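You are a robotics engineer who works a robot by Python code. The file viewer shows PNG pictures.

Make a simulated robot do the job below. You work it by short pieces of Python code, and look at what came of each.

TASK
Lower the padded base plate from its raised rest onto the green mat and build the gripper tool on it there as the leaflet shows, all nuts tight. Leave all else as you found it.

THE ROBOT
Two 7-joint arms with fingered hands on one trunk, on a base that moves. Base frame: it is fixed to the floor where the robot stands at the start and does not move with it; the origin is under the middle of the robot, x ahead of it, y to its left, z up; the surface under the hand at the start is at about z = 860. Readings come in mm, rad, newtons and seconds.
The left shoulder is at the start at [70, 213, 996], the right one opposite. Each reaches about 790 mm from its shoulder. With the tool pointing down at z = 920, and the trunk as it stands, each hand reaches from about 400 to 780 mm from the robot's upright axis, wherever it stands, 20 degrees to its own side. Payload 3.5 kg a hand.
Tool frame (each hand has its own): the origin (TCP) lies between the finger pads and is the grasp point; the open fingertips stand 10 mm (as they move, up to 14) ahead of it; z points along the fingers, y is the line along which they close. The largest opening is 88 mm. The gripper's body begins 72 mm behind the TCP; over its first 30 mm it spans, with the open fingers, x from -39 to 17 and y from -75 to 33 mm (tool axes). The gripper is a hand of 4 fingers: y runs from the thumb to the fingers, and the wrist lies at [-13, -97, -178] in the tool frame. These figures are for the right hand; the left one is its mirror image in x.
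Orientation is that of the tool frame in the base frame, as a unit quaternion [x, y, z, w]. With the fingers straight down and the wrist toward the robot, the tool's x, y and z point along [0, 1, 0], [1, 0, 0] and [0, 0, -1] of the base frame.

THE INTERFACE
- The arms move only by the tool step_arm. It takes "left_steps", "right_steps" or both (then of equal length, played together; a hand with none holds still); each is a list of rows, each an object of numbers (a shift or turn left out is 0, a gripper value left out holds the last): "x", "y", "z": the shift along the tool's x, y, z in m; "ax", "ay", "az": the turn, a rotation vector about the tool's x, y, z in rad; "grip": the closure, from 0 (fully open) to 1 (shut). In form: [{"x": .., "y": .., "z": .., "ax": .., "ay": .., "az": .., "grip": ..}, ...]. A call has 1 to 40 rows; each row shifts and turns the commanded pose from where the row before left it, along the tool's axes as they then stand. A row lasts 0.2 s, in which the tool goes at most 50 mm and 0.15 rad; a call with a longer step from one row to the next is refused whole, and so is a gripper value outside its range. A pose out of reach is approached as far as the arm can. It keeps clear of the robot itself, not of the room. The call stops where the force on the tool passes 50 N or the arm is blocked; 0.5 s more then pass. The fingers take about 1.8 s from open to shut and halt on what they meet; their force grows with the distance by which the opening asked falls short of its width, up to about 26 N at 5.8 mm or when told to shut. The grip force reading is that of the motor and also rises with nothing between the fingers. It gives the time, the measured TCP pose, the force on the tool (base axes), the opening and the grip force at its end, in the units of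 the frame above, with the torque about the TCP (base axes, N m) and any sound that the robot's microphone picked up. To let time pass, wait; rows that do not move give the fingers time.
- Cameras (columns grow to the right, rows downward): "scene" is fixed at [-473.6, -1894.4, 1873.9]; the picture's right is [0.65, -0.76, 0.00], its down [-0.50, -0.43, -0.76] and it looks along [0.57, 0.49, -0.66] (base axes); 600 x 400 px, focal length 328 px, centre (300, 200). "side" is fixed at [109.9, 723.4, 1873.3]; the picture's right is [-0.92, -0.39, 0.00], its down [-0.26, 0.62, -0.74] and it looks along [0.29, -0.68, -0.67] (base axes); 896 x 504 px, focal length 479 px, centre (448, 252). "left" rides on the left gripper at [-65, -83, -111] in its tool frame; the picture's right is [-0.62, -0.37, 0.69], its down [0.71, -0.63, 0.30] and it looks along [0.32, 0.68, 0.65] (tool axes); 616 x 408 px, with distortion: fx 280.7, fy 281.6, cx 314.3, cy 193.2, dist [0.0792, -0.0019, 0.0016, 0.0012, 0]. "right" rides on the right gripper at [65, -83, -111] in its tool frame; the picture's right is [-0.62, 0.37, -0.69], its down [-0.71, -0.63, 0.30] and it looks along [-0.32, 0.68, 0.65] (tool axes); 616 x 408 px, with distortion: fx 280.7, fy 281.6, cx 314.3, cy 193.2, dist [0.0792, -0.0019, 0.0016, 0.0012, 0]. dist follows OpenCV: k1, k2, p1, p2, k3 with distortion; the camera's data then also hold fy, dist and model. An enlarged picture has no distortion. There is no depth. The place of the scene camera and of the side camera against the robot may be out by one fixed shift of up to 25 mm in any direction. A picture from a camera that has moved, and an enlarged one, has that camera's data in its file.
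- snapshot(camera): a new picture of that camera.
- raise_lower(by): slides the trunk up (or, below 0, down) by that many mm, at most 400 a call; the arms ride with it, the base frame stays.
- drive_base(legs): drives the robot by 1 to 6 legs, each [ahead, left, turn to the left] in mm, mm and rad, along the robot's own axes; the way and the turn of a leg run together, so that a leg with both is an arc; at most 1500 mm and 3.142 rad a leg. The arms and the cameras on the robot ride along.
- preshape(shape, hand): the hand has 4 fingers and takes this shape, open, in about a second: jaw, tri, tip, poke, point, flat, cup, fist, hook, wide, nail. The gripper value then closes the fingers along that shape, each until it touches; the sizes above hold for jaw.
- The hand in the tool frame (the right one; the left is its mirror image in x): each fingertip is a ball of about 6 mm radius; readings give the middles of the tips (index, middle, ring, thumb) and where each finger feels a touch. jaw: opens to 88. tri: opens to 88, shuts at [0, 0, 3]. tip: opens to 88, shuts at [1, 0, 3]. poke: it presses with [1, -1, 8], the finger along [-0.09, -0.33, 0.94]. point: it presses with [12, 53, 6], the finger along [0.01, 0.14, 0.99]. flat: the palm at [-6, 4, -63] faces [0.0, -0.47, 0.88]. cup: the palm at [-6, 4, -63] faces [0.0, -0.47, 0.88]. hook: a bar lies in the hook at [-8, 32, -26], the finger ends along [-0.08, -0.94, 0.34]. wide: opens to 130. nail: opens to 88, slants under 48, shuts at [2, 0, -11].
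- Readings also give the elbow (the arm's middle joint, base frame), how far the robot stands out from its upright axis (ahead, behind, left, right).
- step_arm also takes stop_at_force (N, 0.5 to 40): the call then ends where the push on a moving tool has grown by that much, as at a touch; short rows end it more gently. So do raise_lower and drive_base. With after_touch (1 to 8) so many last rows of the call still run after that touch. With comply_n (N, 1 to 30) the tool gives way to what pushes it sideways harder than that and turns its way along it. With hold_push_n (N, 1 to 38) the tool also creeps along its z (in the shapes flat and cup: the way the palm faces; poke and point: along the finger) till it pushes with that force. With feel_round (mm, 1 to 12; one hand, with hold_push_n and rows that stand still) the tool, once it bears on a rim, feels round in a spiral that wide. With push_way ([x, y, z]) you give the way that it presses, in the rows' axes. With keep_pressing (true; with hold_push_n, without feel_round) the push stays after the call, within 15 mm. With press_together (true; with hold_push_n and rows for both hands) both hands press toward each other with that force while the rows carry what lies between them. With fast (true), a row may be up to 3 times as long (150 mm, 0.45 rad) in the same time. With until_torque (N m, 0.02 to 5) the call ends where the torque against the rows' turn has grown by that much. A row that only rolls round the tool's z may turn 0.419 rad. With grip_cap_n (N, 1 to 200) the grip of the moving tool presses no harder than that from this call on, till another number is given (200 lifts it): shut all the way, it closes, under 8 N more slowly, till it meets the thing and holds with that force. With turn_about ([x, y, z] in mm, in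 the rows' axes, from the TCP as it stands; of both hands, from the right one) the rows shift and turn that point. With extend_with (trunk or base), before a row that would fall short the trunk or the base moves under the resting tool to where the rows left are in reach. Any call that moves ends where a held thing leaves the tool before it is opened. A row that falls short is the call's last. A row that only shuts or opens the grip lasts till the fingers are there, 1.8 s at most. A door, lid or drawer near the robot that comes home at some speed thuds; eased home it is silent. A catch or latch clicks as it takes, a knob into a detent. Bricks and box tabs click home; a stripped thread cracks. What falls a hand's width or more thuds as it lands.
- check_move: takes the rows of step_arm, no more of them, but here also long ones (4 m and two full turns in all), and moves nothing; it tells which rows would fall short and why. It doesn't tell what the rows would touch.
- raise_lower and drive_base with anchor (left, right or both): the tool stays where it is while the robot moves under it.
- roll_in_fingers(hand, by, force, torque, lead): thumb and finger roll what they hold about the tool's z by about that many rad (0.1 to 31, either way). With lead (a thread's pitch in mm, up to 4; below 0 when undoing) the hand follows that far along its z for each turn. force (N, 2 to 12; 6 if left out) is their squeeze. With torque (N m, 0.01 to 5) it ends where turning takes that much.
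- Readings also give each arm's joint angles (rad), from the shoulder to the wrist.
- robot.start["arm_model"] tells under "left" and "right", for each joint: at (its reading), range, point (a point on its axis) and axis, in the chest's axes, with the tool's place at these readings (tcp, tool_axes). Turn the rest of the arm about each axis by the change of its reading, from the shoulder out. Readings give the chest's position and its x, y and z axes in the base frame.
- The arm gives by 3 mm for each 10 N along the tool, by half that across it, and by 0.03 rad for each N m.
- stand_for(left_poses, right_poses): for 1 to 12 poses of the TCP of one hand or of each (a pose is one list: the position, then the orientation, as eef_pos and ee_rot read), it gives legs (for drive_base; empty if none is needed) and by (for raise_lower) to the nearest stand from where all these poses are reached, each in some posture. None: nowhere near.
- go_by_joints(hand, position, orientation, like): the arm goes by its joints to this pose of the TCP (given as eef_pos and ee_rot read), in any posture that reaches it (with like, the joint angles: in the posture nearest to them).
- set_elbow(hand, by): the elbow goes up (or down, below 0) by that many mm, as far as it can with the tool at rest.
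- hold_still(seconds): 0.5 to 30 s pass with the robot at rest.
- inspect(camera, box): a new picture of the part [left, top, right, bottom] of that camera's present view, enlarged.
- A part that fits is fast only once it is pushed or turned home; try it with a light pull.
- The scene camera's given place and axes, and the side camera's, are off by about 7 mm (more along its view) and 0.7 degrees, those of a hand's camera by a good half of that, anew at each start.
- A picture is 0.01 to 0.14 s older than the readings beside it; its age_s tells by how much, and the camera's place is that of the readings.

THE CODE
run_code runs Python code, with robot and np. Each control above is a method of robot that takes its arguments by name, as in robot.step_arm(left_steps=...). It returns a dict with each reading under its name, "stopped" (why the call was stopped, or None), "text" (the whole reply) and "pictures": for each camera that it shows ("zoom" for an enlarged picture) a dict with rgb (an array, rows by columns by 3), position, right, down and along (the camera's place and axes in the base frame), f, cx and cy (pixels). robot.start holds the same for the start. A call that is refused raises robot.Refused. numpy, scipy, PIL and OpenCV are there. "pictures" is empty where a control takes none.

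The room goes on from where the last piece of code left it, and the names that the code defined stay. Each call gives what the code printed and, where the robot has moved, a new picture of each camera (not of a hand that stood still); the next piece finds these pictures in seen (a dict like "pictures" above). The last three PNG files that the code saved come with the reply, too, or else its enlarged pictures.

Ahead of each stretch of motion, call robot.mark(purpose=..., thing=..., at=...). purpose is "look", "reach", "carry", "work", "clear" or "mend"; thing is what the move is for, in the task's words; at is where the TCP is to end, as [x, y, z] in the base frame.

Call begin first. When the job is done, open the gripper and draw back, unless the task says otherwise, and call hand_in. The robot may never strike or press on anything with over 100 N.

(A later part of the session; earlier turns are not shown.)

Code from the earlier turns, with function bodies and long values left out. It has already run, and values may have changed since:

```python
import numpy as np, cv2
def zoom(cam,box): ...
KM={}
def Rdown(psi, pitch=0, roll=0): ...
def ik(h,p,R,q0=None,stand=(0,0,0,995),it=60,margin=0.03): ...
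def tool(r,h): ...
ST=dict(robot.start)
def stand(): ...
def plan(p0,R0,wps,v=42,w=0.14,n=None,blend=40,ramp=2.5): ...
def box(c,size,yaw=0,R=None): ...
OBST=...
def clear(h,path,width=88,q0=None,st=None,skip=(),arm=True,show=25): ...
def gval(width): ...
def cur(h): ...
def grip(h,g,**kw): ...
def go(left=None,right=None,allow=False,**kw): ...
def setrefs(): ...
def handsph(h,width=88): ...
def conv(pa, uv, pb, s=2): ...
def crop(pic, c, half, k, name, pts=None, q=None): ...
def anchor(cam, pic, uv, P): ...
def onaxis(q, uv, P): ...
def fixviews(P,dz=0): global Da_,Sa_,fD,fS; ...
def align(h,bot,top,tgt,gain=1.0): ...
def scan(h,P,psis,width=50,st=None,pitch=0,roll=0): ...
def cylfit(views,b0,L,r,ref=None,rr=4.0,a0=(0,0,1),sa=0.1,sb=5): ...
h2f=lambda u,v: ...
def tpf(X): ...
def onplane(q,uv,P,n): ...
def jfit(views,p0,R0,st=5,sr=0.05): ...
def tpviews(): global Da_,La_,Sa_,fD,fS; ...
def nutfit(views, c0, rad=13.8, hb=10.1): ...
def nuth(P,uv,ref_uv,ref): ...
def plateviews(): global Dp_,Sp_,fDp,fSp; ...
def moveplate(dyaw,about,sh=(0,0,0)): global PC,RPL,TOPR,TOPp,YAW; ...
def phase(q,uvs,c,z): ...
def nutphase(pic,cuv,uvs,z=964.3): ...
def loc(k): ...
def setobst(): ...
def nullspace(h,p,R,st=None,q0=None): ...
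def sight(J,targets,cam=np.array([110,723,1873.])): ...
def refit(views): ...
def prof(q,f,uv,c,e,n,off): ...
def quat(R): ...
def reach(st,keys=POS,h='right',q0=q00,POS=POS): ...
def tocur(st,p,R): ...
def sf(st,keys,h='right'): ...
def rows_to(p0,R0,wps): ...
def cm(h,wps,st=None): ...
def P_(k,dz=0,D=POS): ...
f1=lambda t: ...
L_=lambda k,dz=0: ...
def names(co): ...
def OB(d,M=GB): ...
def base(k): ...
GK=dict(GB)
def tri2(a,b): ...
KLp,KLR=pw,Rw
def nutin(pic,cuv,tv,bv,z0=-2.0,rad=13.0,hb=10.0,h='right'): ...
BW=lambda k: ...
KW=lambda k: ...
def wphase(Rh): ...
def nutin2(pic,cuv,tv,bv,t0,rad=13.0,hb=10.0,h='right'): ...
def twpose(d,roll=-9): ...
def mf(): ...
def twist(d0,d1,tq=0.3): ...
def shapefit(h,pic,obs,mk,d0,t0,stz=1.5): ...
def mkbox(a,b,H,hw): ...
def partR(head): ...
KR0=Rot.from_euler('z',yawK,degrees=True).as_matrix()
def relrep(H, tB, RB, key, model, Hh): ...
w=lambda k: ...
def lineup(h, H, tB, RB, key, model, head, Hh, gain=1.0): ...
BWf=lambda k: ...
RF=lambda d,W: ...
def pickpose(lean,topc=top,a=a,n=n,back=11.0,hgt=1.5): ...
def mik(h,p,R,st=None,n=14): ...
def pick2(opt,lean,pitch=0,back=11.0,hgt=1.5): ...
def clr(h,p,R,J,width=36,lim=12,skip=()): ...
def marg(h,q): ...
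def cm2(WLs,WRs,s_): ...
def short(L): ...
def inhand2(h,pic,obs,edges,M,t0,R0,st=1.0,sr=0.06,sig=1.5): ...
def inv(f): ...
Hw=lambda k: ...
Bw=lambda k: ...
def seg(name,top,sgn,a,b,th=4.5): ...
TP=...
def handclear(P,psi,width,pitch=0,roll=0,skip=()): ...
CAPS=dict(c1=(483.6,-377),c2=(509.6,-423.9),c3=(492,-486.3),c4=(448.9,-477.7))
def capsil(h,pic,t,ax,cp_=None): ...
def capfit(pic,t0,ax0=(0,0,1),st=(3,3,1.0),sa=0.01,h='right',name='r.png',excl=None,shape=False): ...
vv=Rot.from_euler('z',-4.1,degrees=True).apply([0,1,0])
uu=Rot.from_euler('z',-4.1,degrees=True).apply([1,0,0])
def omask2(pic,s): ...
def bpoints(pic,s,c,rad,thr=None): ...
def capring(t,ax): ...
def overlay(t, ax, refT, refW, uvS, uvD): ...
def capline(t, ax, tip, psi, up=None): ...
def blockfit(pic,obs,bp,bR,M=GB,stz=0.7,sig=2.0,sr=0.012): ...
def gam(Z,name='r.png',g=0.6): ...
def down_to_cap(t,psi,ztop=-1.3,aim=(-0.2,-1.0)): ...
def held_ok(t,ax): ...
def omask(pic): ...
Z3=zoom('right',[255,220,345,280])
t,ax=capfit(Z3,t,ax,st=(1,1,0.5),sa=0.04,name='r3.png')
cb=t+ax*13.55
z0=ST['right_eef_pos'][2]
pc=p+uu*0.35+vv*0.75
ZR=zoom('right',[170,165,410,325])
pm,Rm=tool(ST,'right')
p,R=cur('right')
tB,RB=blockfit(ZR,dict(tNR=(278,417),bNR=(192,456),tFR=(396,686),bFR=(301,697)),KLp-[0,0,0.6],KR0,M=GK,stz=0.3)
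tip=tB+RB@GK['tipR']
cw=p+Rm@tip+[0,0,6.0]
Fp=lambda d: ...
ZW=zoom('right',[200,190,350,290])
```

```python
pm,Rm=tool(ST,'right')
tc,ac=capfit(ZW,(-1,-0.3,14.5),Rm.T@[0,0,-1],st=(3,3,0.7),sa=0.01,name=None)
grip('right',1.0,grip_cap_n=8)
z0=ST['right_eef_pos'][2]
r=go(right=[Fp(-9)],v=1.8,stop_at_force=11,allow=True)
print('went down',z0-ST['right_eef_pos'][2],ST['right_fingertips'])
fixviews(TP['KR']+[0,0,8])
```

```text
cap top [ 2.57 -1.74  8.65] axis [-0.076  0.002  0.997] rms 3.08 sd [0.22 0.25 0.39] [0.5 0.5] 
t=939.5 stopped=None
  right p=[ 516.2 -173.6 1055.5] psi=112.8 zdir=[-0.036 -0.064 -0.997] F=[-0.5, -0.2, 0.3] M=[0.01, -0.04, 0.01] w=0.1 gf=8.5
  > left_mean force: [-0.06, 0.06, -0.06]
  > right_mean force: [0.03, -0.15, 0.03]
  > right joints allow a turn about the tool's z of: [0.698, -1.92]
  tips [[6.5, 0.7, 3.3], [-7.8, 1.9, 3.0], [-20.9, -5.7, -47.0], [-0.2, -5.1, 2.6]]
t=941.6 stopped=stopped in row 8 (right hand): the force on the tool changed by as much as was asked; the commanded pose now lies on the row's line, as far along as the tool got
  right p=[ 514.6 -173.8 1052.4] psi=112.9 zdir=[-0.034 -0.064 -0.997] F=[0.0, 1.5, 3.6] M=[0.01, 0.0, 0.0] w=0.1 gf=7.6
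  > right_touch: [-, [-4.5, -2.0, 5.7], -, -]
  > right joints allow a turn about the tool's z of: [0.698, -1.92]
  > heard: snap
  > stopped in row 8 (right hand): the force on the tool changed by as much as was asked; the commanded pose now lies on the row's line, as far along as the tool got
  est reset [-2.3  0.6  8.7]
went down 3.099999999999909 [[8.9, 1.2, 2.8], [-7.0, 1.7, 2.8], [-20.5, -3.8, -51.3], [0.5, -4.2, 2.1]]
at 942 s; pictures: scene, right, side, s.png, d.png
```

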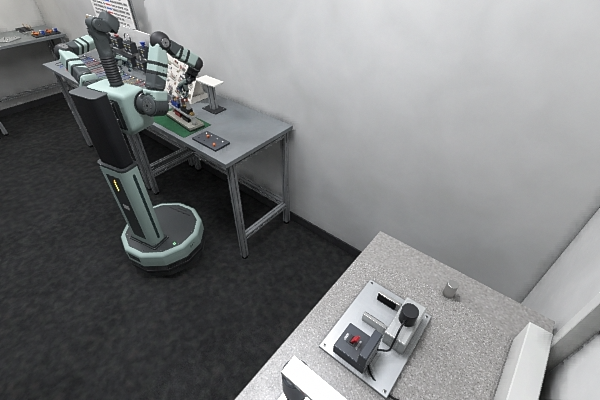

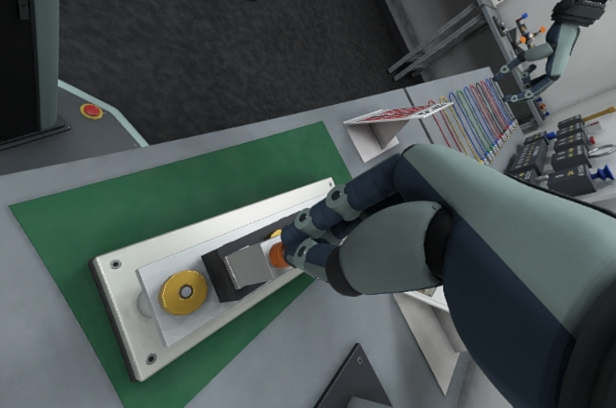

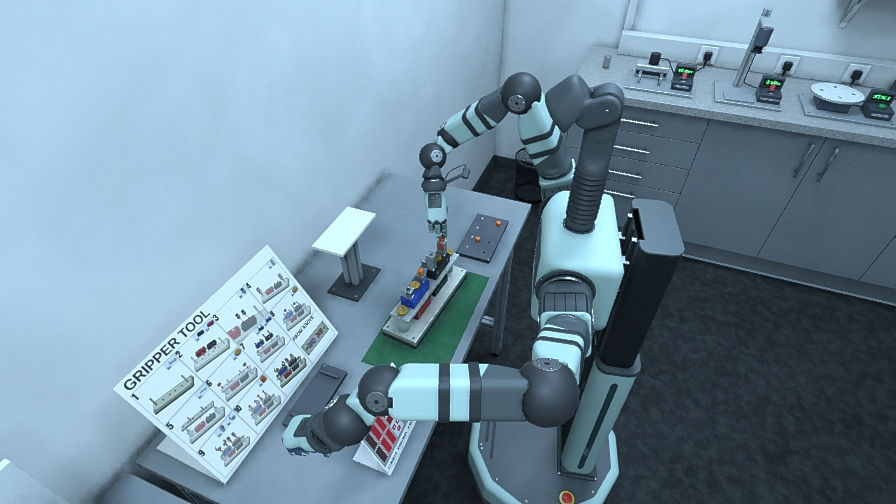

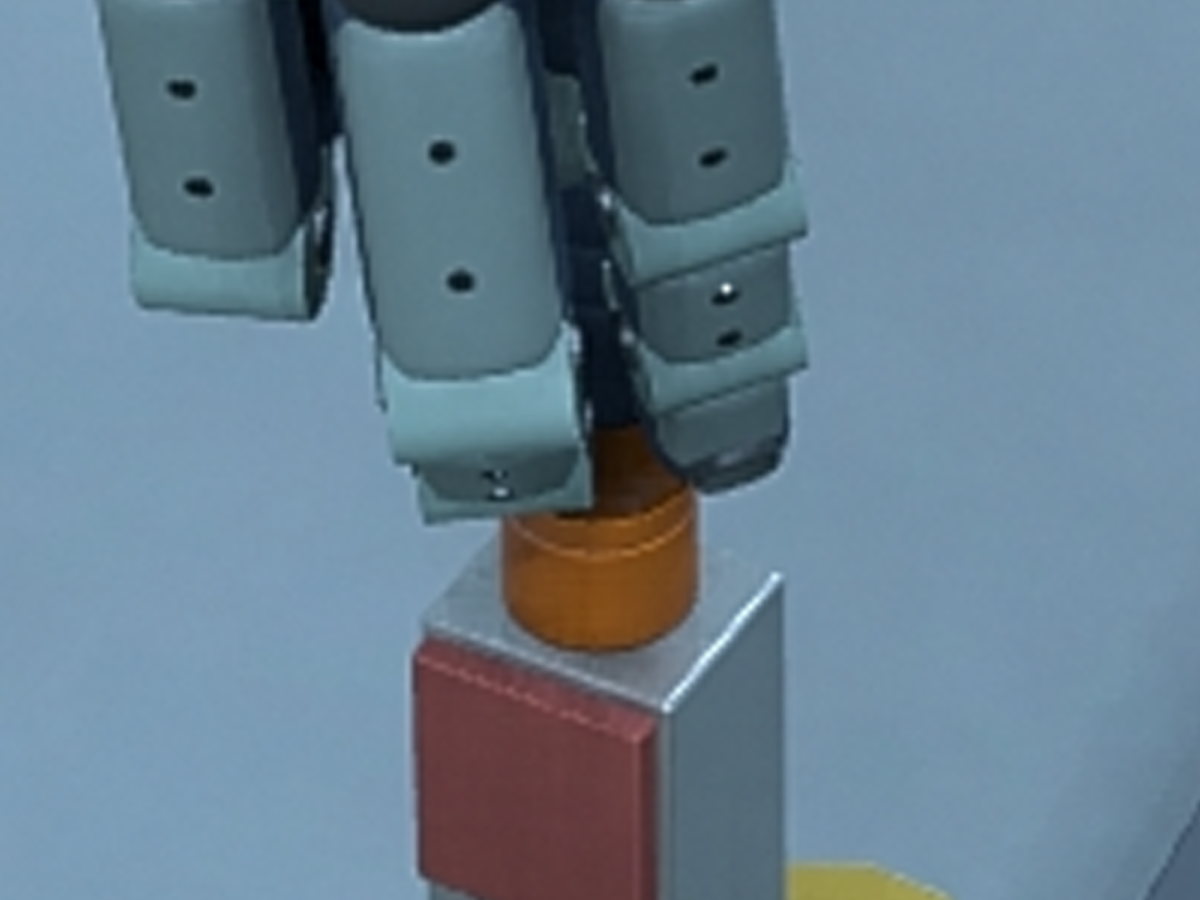

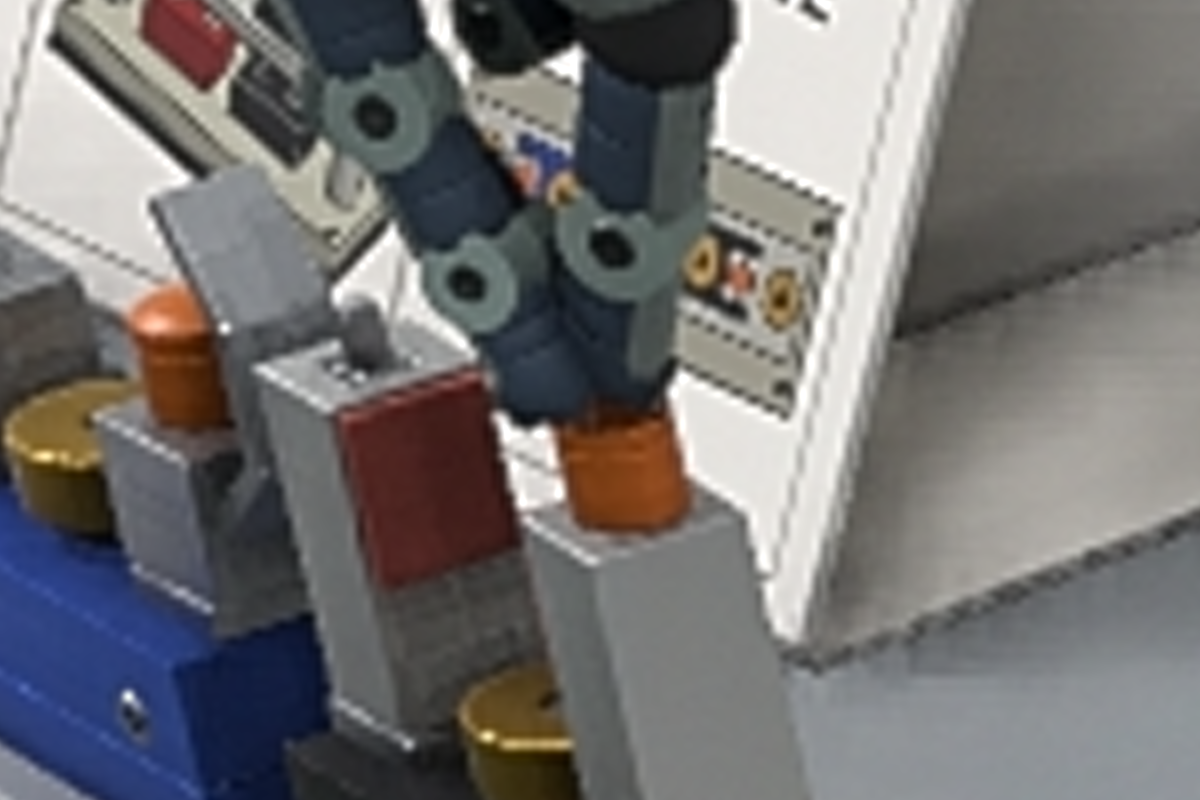

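```python
OBST.pop('c3'); OBST['capKR']=box(TP['KR']+[0,0,-1],[15,15,14])
c1=np.r_[CAPS['c1'],888.]; c4=np.r_[CAPS['c4'],888.]
for ps in (40,50,60,70,85): print(ps,handclear(c1,ps,9,skip=('c1','tray')),handclear(c1,ps,27,skip=('c1','tray')))
for ps in (0,20,40,60,85): print('KL',ps,handclear(TP['KL']+[0,0,2],ps,9,skip=('sA','KtipL')),handclear(TP['KL']+[0,0,2],ps,24,skip=('sA','KtipL')))
p,R=cur('right')
def shortcm(W): return [l for l in cm('right',W).split('\n') if 'fingertips' not in l][:4]
for a,b in ((65,20),(65,45),(80,80)):
    W=[(p+[0,0,25],R),(np.array([505,-290,1060.]),Rdown((113+a)/2)),(c1+[0,0,40],Rdown(a)),(c1,Rdown(a)),(np.array([505,-270,1070.]),Rdown((a+b)/2)),(TP['KL']+[0,0,40],Rdown(b)),(TP['KL'],Rdown(b)),(TP['KL']+[0,0,40],Rdown(b)),(np.array([490,-300,1060.]),Rdown(40)),(c4,Rdown(40)),(np.array([500,-270,1080.]),Rdown(25)),(TP['BL']+[0,0,70],Rdown(-12)),(TP['BL'],Rdown(-12,-4,4))]
    print(a,b,shortcm(W))
    q=np.array(ST['right_joint angles']); pa=plan(p,R,W,v=25,blend=1); last=-1
    for x in pa:
        q,e,J=ik('right',x[0],x[1],q,stand())
        if int(x[2]+0.05)!=last: last=int(x[2]+0.05); print('   ',last,q.round(2),round(e,1),J[3].round(0))
print(KM['right']['rng'].round(2))
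```

```text
40 {'pin1': (np.float64(2.7), 'tip', 0)} {'pin1': (np.float64(6.1), 'tip', 0)}
50 {'pin1': (np.float64(4.5), 'tip', 0)} {}
60 {'pin1': (np.float64(6.5), 'tip', 0)} {}
70 {} {}
85 {} {}
KL 0 {} {}
KL 20 {} {}
KL 40 {} {}
KL 60 {} {}
KL 85 {} {}
65 20 ['right hand would fall short: row 5, 6, 7, 8, 9, 10, 11, 12, 13 (row 5: joint 4 at its end (1 is at the shoulder); short by 159.0 mm and 0.314 rad; another posture of the arm reaches the last pose; with extend_with the robot looks for a place from which the rows are in reach)']
    0 [ 2.79 -0.02 -0.19  2.02 -0.98 -0.78 -1.17] 0.2 [ 369. -307. 1413.]
    1 [ 2.83 -0.   -0.19  2.02 -0.99 -0.81 -1.13] 0.0 [ 360. -316. 1418.]
    2 [ 2.93  0.04 -0.7   2.32 -0.96 -0.68 -1.38] 0.0 [ 334. -349. 1428.]
    3 [ 2.66  0.37 -0.96  2.46 -0.84 -0.26 -1.74] 0.0 [ 410. -431. 1375.]
    4 [ 2.57  0.44 -0.88  2.46 -0.83 -0.15 -1.77] 0.2 [ 431. -444. 1352.]
    5 [ 2.94 -0.37 -0.85  2.48 -1.1  -0.31 -0.68] 20.5 [ 298. -237. 1419.]
    6 [ 2.93  0.15  0.81  2.35  0.61 -0.13  0.34] 0.0 [ 329. -343. 1430.]
    7 [ 2.87  0.11  0.8   2.38  0.6  -0.03  0.37] 0.0 [ 343. -328. 1425.]
    8 [ 2.94  0.23  0.85  2.36  0.67 -0.16  0.28] 0.0 [ 332. -366. 1428.]
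    9 [ 2.94  1.27  0.91  2.48  1.21 -0.36 -0.72] 34.3 [ 349. -598. 1248.]
    10 [ 2.16  2.36  1.38  2.43  1.43 -0.13 -1.89] 0.0 [ 150. -598. 1035.]
    11 [ 1.4   1.46  2.54  2.48  1.44 -0.24 -0.68] 85.1 [ 365. -611. 1161.]
    12 [ 2.51 -0.24  1.27  1.62  1.44 -0.38  0.58] 0.0 [ 389. -205. 1367.]
    13 [ 2.35 -0.2   1.24  1.76  1.33 -0.22  0.77] 0.2 [ 428. -207. 1338.]
65 45 ['right hand would fall short: row 5, 6, 7, 8, 9, 10, 11, 12, 13 (row 5: joint 4 at its end (1 is at the shoulder); short by 146.0 mm and 0.122 rad; another posture of the arm reaches the last pose; with extend_with the robot looks for a place from which the rows are in reach)']
    0 [ 2.79 -0.02 -0.19  2.02 -0.98 -0.78 -1.17] 0.2 [ 369. -307. 1413.]
    1 [ 2.83 -0.   -0.19  2.02 -0.99 -0.81 -1.13] 0.0 [ 360. -316. 1418.]
    2 [ 2.93  0.04 -0.7   2.32 -0.96 -0.68 -1.38] 0.0 [ 334. -349. 1428.]
    3 [ 2.66  0.37 -0.96  2.46 -0.84 -0.26 -1.74] 0.0 [ 410. -431. 1375.]
    4 [ 2.56  0.44 -0.88  2.45 -0.83 -0.16 -1.77] 0.2 [ 431. -444. 1352.]
    5 [ 2.87 -0.37 -0.93  2.48 -1.24 -0.38 -0.88] 5.1 [ 313. -235. 1414.]
    6 [ 2.94 -0.37 -0.1   2.26 -0.72 -0.04 -0.2 ] 46.5 [ 302. -218. 1410.]
    7 [ 2.94 -0.37 -0.02  2.32 -0.64  0.05 -0.2 ] 32.0 [ 301. -216. 1409.]
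    8 [ 2.94 -0.37 -0.18  2.25 -0.8  -0.08 -0.22] 53.7 [ 302. -220. 1411.]
    9 [ 2.94 -0.37 -0.92  2.48 -1.09 -0.37 -0.69] 33.3 [ 297. -239. 1419.]
    10 [ 2.27  0.55 -1.36  2.43 -1.38 -0.13 -1.75] 0.0 [ 468. -468. 1294.]
    11 [ 2.94 -0.37 -0.84  2.48 -1.   -0.24 -0.45] 53.0 [ 298. -237. 1419.]
    12 [ 2.79 -0.34  0.99  1.72  0.97 -0.59  0.75] 0.0 [ 320. -196. 1394.]
    13 [ 2.63 -0.32  0.98  1.82  0.9  -0.39  0.92] 0.2 [ 361. -192. 1375.]
80 80 ['right hand would fall short: row 9, 10, 11, 12 (row 9: joint 4 at its end (1 is at the shoulder); short by 69.0 mm and 0.244 rad; another posture of the arm reaches the last pose; with extend_with the robot looks for a place from which the rows are in reach)']
    0 [ 2.79 -0.02 -0.19  2.02 -0.98 -0.78 -1.17] 0.2 [ 369. -307. 1413.]
    1 [ 2.83 -0.   -0.19  2.01 -0.99 -0.82 -1.13] 0.0 [ 361. -316. 1418.]
    2 [ 2.93  0.1  -0.63  2.27 -0.9  -0.76 -1.46] 0.0 [ 338. -364. 1426.]
    3 [ 2.65  0.38 -0.89  2.37 -0.79 -0.43 -1.86] 0.0 [ 414. -431. 1372.]
    4 [ 2.55  0.43 -0.82  2.35 -0.78 -0.34 -1.9 ] 0.1 [ 435. -440. 1350.]
    5 [ 2.94 -0.11 -0.72  2.35 -1.09 -0.59 -1.17] 0.0 [ 320. -306. 1430.]
    6 [ 2.9  -0.37 -0.25  2.18 -1.09 -0.26 -0.67] 0.1 [ 311. -220. 1409.]
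    7 [ 2.85 -0.37 -0.23  2.21 -1.05 -0.2  -0.73] 0.0 [ 326. -217. 1403.]
    8 [ 2.94 -0.37 -0.28  2.19 -1.11 -0.29 -0.64] 1.3 [ 302. -223. 1412.]
    9 [ 2.94 -0.37 -0.92  2.48 -1.1  -0.38 -0.71] 31.8 [ 297. -239. 1419.]
    10 [ 2.27  0.55 -1.36  2.43 -1.38 -0.13 -1.75] 0.0 [ 468. -468. 1294.]
    11 [ 2.94 -0.37 -0.84  2.48 -1.   -0.24 -0.45] 53.0 [ 298. -237. 1419.]
    12 [ 2.79 -0.34  0.99  1.72  0.97 -0.59  0.75] 0.0 [ 320. -196. 1394.]
    13 [ 2.63 -0.32  0.98  1.82  0.9  -0.39  0.92] 0.2 [ 361. -192. 1375.]
[[-1.15  2.97]
 [-0.4   2.57]
 [-2.57  2.57]
 [ 0.03  2.51]
 [-1.47  1.47]
 [-2.01  2.01]
 [-3.    3.  ]]
at 942 s; pictures: scene, side
```

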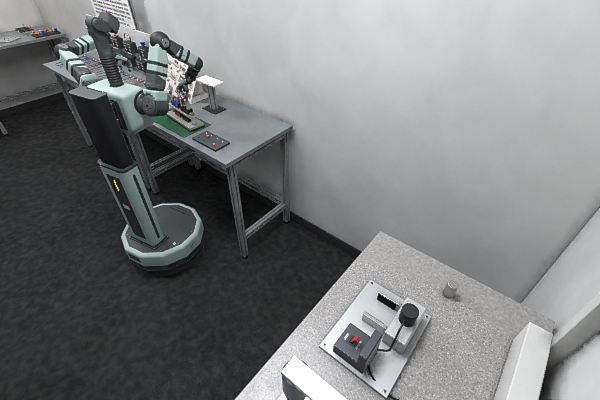

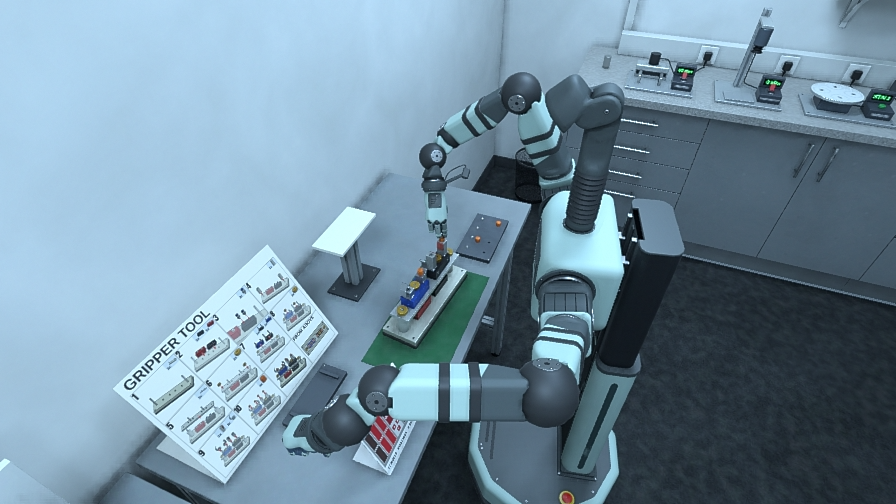

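```python
for ps in (95,105,115): print(ps,handclear(c1,ps,9,skip=('c1','tray')),handclear(c1,ps,27,skip=('c1','tray')),'KL',handclear(TP['KL']+[0,0,2],ps,24,skip=('sA','KtipL')))
p,R=cur('right')
W0=[(p+[0,0,25],R),(c1+[0,0,40],Rdown(105)),(c1,Rdown(105)),(np.array([505,-270,1070.]),Rdown(105)),(TP['KL']+[0,0,40],Rdown(105)),(TP['KL'],Rdown(105)),(TP['KL']+[0,0,40],Rdown(105))]
print(shortcm(W0))
A=[(np.array([500,-300,1070.]),Rdown(100)),(c4,Rdown(90)),(np.array([540,-270,1080.]),Rdown(90))]
for nm,B in dict(a=[(np.array([560,-100,1085.]),Rdown(50)),(TP['BL']+[0,0,70],Rdown(-12)),(TP['BL'],Rdown(-12,-3,4))],
                 b=[(np.array([540,-40,1085.]),Rdown(50)),(TP['BL']+[0,0,70],Rdown(-12)),(TP['BL'],Rdown(-12,-3,4))],
                 c=[(np.array([600,-130,1095.]),Rdown(45)),(np.array([570,-30,1090.]),Rdown(5)),(TP['BL']+[0,0,70],Rdown(-12)),(TP['BL'],Rdown(-12,-3,4))],
                 d=[(TP['BL']+[0,0,70],Rdown(188)),(TP['BL'],Rdown(188,0,-5))]).items():
    print(nm,shortcm([W0[0]]+A+B))
    q=np.array(ST['right_joint angles']); pa=plan(p,R,[W0[0]]+A+B,v=20,w=0.08,blend=1); last=-1; em=0
    for x in pa:
        q,e,J=ik('right',x[0],x[1],q,stand()); em=max(em,e)
        if int(x[2]+0.05)!=last: last=int(x[2]+0.05); print('   ',last,q.round(2),round(em,1),J[3].round(0)); em=0
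```

```text
95 {} {} KL {}
105 {} {} KL {}
115 {'pin1': (np.float64(7.3), 'tip', 0)} {'pin1': (np.float64(6.3), 'tip', 0)} KL {}
['every row is in reach']
a ['every row is in reach']
    0 [ 2.79 -0.03 -0.19  2.02 -0.98 -0.78 -1.17] 0.1 [ 370. -307. 1413.]
    1 [ 2.85  0.01 -0.24  2.05 -0.99 -0.82 -1.17] 0.0 [ 356. -321. 1420.]
    2 [ 2.93  0.08 -0.69  2.24 -0.99 -0.85 -1.48] 0.0 [ 335. -360. 1427.]
    3 [ 2.54  0.58 -1.09  2.15 -0.83 -0.67 -2.18] 0.1 [ 427. -483. 1331.]
    4 [ 2.91  0.09 -0.57  2.16 -0.95 -0.73 -1.24] 0.0 [ 343. -359. 1425.]
    5 [ 2.94 -0.37 -0.11  2.07 -0.74 -0.19 -0.13] 25.8 [ 302. -218. 1410.]
    6 [ 2.87 -0.37  0.91  1.75  0.8  -0.62  0.8 ] 49.2 [ 299. -194. 1398.]
    7 [ 2.69 -0.36  0.93  1.84  0.81 -0.41  0.96] 0.1 [ 342. -185. 1379.]
b ['every row is in reach']
    0 [ 2.79 -0.03 -0.19  2.02 -0.98 -0.78 -1.17] 0.1 [ 370. -307. 1413.]
    1 [ 2.82 -0.01 -0.18  2.   -1.   -0.82 -1.12] 0.0 [ 363. -313. 1416.]
    2 [ 2.93  0.08 -0.69  2.24 -0.99 -0.85 -1.49] 0.0 [ 336. -360. 1427.]
    3 [ 2.54  0.57 -1.09  2.15 -0.84 -0.67 -2.18] 0.0 [ 427. -482. 1332.]
    4 [ 2.91  0.08 -0.55  2.14 -0.96 -0.73 -1.21] 0.0 [ 341. -357. 1425.]
    5 [ 2.94 -0.37  0.14  1.97 -0.55 -0.22  0.01] 32.4 [ 299. -212. 1408.]
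    6 [ 2.87 -0.37  0.92  1.75  0.81 -0.62  0.8 ] 41.0 [ 300. -194. 1398.]
    7 [ 2.69 -0.36  0.93  1.84  0.81 -0.41  0.96] 0.1 [ 343. -185. 1379.]
c ['every row is in reach']
    0 [ 2.79 -0.03 -0.19  2.02 -0.98 -0.78 -1.17] 0.1 [ 370. -307. 1413.]
    1 [ 2.85  0.01 -0.24  2.05 -0.99 -0.82 -1.17] 0.0 [ 356. -321. 1420.]
    2 [ 2.93  0.08 -0.69  2.24 -0.99 -0.85 -1.48] 0.0 [ 335. -360. 1427.]
    3 [ 2.54  0.58 -1.09  2.15 -0.83 -0.67 -2.18] 0.1 [ 427. -483. 1331.]
    4 [ 2.91  0.09 -0.57  2.16 -0.95 -0.73 -1.24] 0.0 [ 343. -359. 1425.]
    5 [ 2.94 -0.37 -0.21  2.04 -0.75 -0.22 -0.1 ] 6.2 [ 302. -221. 1411.]
    6 [ 2.92 -0.27  0.72  1.88  0.52 -0.46  0.61] 33.3 [ 301. -226. 1414.]
    7 [ 2.82 -0.37  0.94  1.75  0.85 -0.59  0.83] 0.1 [ 312. -191. 1393.]
    8 [ 2.69 -0.36  0.93  1.84  0.81 -0.41  0.96] 0.1 [ 342. -185. 1379.]
d ['every row is in reach']
    0 [ 2.79 -0.03 -0.19  2.02 -0.98 -0.78 -1.17] 0.1 [ 370. -307. 1413.]
    1 [ 2.85  0.01 -0.24  2.05 -0.99 -0.82 -1.17] 0.0 [ 356. -321. 1420.]
    2 [ 2.93  0.08 -0.69  2.24 -0.99 -0.85 -1.48] 0.0 [ 336. -360. 1427.]
    3 [ 2.54  0.58 -1.09  2.15 -0.83 -0.67 -2.18] 0.1 [ 427. -483. 1331.]
    4 [ 2.91  0.09 -0.57  2.15 -0.96 -0.73 -1.24] 0.0 [ 342. -359. 1425.]
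    5 [ 1.98 -0.12  0.95  0.85 -0.9  -1.95 -1.29] 0.1 [ 496. -217. 1246.]
    6 [ 1.9  -0.16  0.72  0.85 -1.2  -1.76 -1.25] 0.2 [ 502. -209. 1218.]
at 942 s; pictures: scene, side
```

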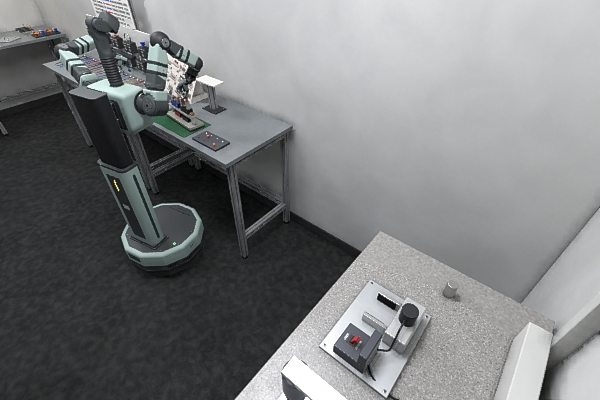

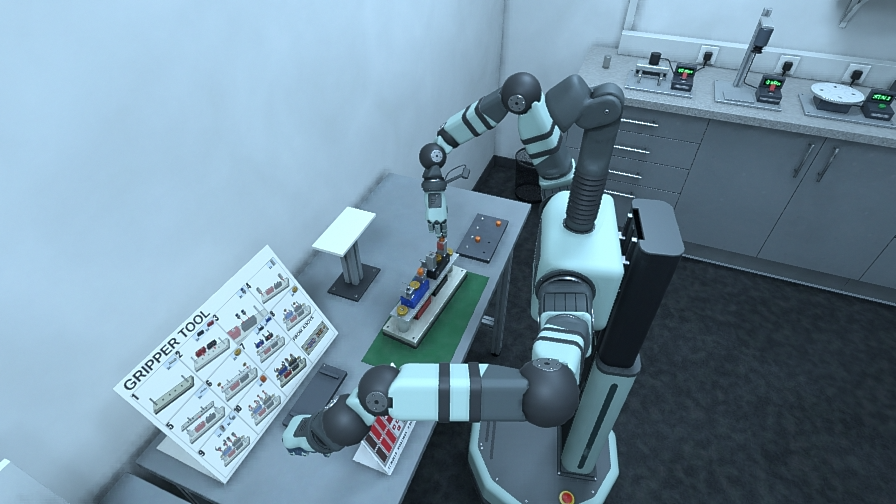

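```python
p,R=cur('right')
W=[(p+[0,0,22],R,15),(np.array([500,-280,1068.]),Rdown(106)),(c1+[0,0,95],Rdown(100)),(c1+[0,0,32],Rdown(100))]
pa=plan(p,R,W,v=6); q=clear('right',pa[2:],27); print(q.round(2))
robot.mark(purpose='reach',thing='third orange cap',at=[float(x) for x in c1])
r=go(right=W,v=34,gr=lambda u: None if u<0.8 else gval(27))
ZR=zoom('right',[150,190,370,400])
pm,Rm=tool(ST,'right'); t0=Rm.T@(c1-pm); print(t0)
t,ax=capfit(ZR,t0,Rm.T@[0,0,-1],st=(3,3,.5))
```

```text
right ikerr 0.1 {'KtipR': (23, 'tip', 0), 'capKR': (16, 'tip', 0)}
[ 2.54  0.34 -0.81  2.25 -0.81 -0.61 -2.04]
t=944.4 stopped=None
  right p=[ 485.5 -378.9  920. ] psi=100.2 zdir=[-0.004  0.002 -1.   ] F=[-0.4, -0.4, -0.2] M=[0.0, -0.01, 0.0] w=28.0 gf=0.0
  > right joints allow a turn about the tool's z of: [0.698, -1.396]
[ 1.41120985  2.13161343 32.01069682]
cap top [ 0.3   0.97 31.19] axis [-0.003 -0.008  1.   ] rms 0.73 sd [0.18 0.23 0.37] [0.5 0.5]
at 944 s; pictures: scene, right, side, r.png
```

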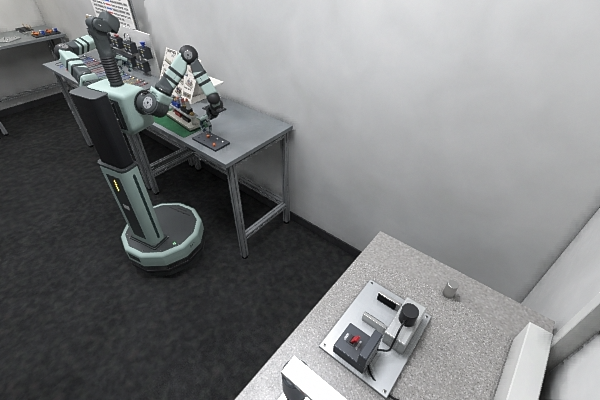

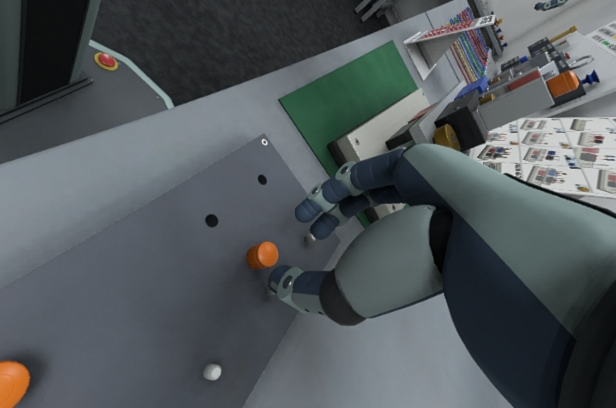

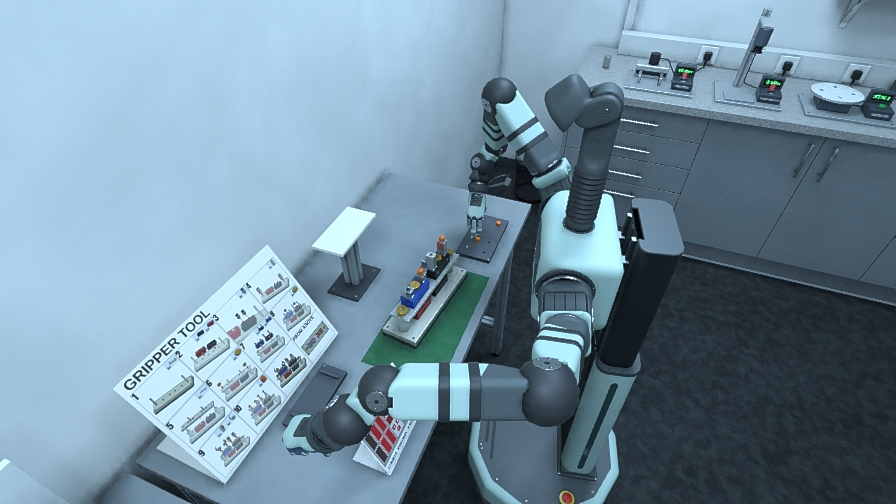

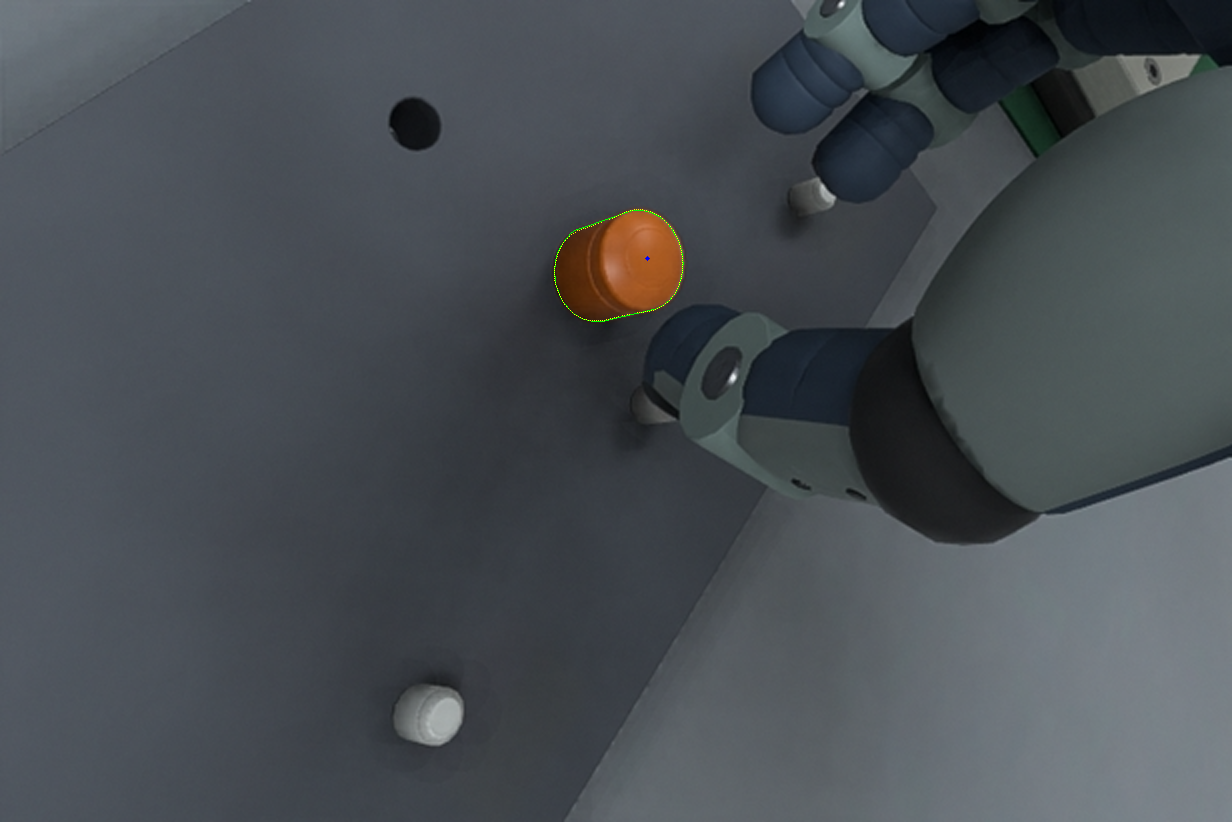

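```python
r=down_to_cap(t,100,ztop=-1.3,aim=(-0.6,-1.4))
ZR=zoom('right',[220,185,380,292]); pm,Rm=tool(ST,'right')
t,ax=capfit(ZR,(0,-1,-1.5),Rm.T@[0,0,-1],st=(3,3,1.0),name='r0.png')
if abs(t[0])<2.2 and abs(t[1]+1)<2.5 and -3.2<t[2]<-0.3:
    grip('right',1.0,grip_cap_n=4.5)
    ZR=zoom('right',[220,185,380,292])
    t,ax=capfit(ZR,(0,-1.5,t[2]),Rm.T@[0,0,-1],st=(3,3,0.4),sa=0.05); print(held_ok(t,ax))
```

```text
t=946.5 stopped=None
  right p=[ 483.6 -374.6  887.5] psi=100.3 zdir=[-0.002 -0.    -1.   ] F=[-0.3, -0.6, 0.9] M=[0.02, -0.02, -0.02] w=28.0 gf=0.1
  > right joints allow a turn about the tool's z of: [0.698, -1.396]
cap top [ 0.67 -3.86 -0.64] axis [-0.009 -0.006  1.   ] rms 1.04 sd [0.14 0.16 0.2 ] [0.4 0.5]
at 947 s; pictures: scene, right, side, r0.png
```

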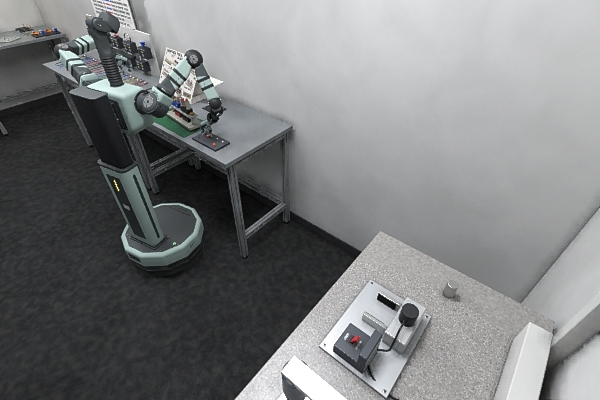

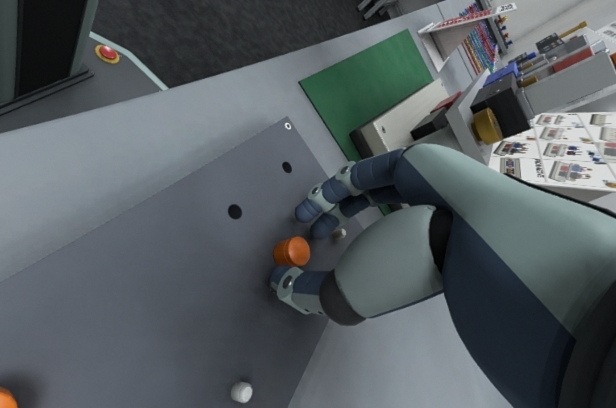

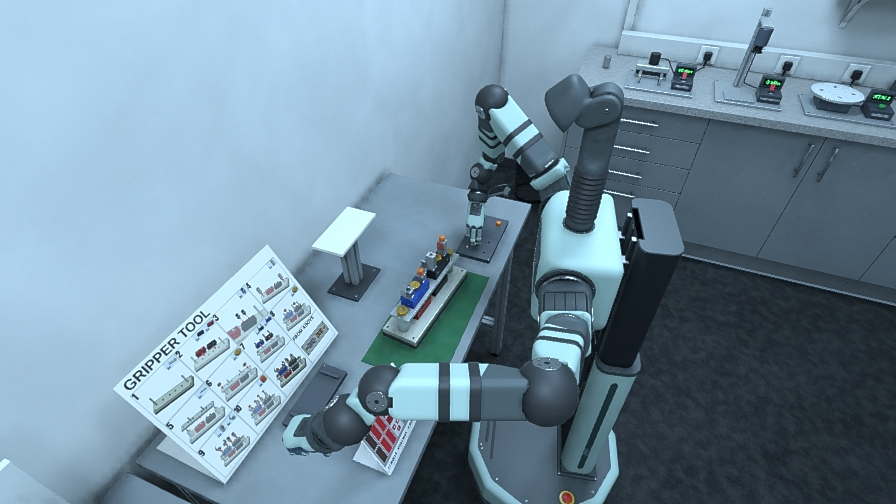

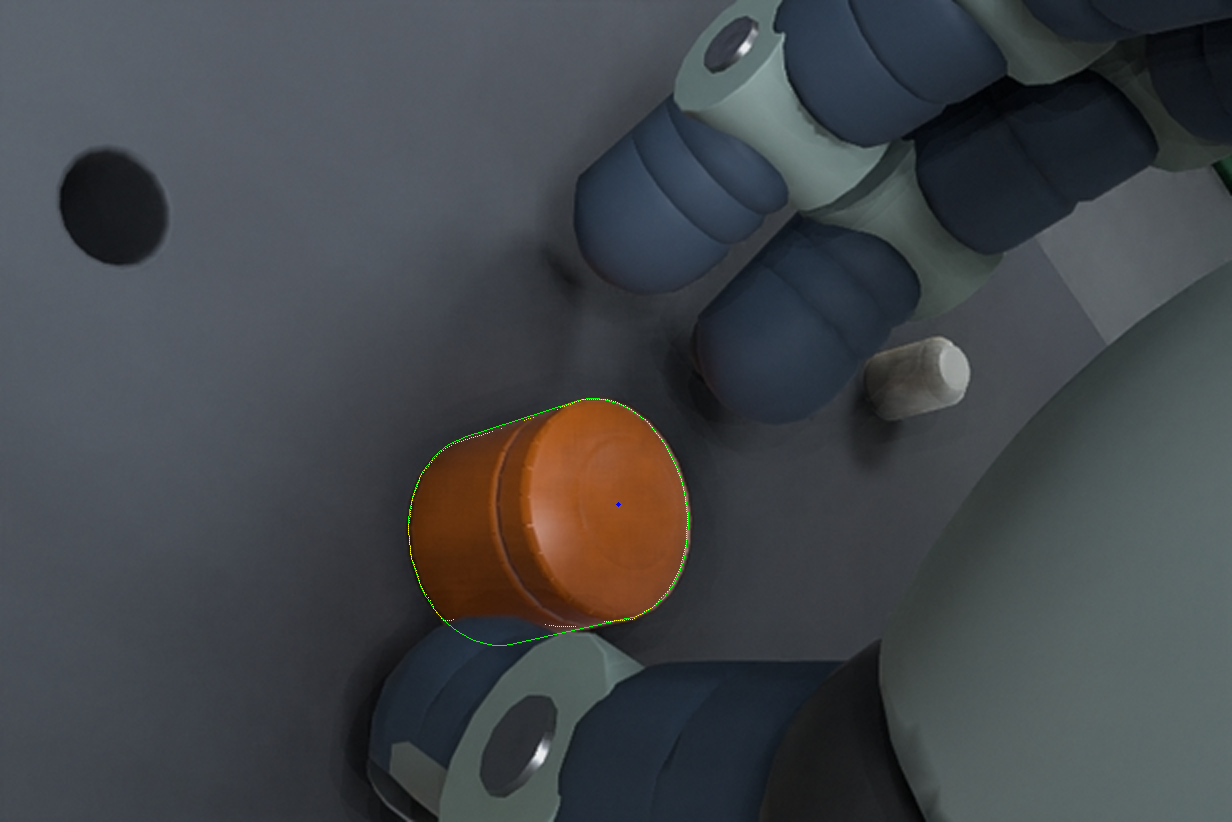

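```python
p,R=cur('right')
r=go(right=[(p+R@np.array([0.4,-1.3,1.2]),R)],v=2,gr=gval(22),stop_at_force=2.5,allow=True)
ZR=zoom('right',[220,185,380,292]); pm,Rm=tool(ST,'right')
t,ax=capfit(ZR,(0,-2,-1.5),Rm.T@[0,0,-1],st=(3,3,1.0),name='r0.png')
if abs(t[0])<2.2 and abs(t[1]+1.5)<2.5 and -3.5<t[2]<-0.3:
    grip('right',1.0,grip_cap_n=4.5)
    ZR=zoom('right',[220,185,380,292])
    t,ax=capfit(ZR,(0,-1.5,t[2]),Rm.T@[0,0,-1],st=(3,3,0.4),sa=0.05); print(held_ok(t,ax))
```

```text
t=947.8 stopped=None
  right p=[ 483.1 -376.4  886.9] psi=100.2 zdir=[-0.002 -0.    -1.   ] F=[1.2, -0.8, -1.3] M=[-0.01, 0.01, 0.0] w=23.7 gf=0.1
  > right joints allow a turn about the tool's z of: [0.698, -1.396]
cap top [-0.33 -1.85 -2.48] axis [-0.002 -0.004  1.   ] rms 1.46 sd [0.14 0.16 0.21] [0.4 0.5] 
t=949.3 stopped=None
  right p=[ 483.  -376.4  886.9] psi=100.2 zdir=[-0.002 -0.    -1.   ] F=[-0.7, 0.0, 0.2] M=[-0.02, 0.0, 0.02] w=8.9 gf=2.9
  > left_mean force: [0.07, 0.12, -0.18]
  > right_mean force: [-0.18, -0.13, 0.22]
  > right_touch: [[5.0, 3.6, 3.0], [-5.1, 6.4, 3.1], -, [-0.9, -8.0, 1.2]]
  > right joints allow a turn about the tool's z of: [0.698, -1.396]
  tips [[7.3, 7.7, 3.6], [-7.1, 8.4, 4.0], [-21.1, -6.0, -49.4], [-0.2, -11.7, 2.4]]
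cap top [-0.96 -0.61 -2.47] axis [-0.012 -0.03   0.999] rms 1.16 sd [0.18 0.22 0.21] [0.9 1.1] 
True
at 949 s; pictures: scene, right, side, r0.png, r.png
```

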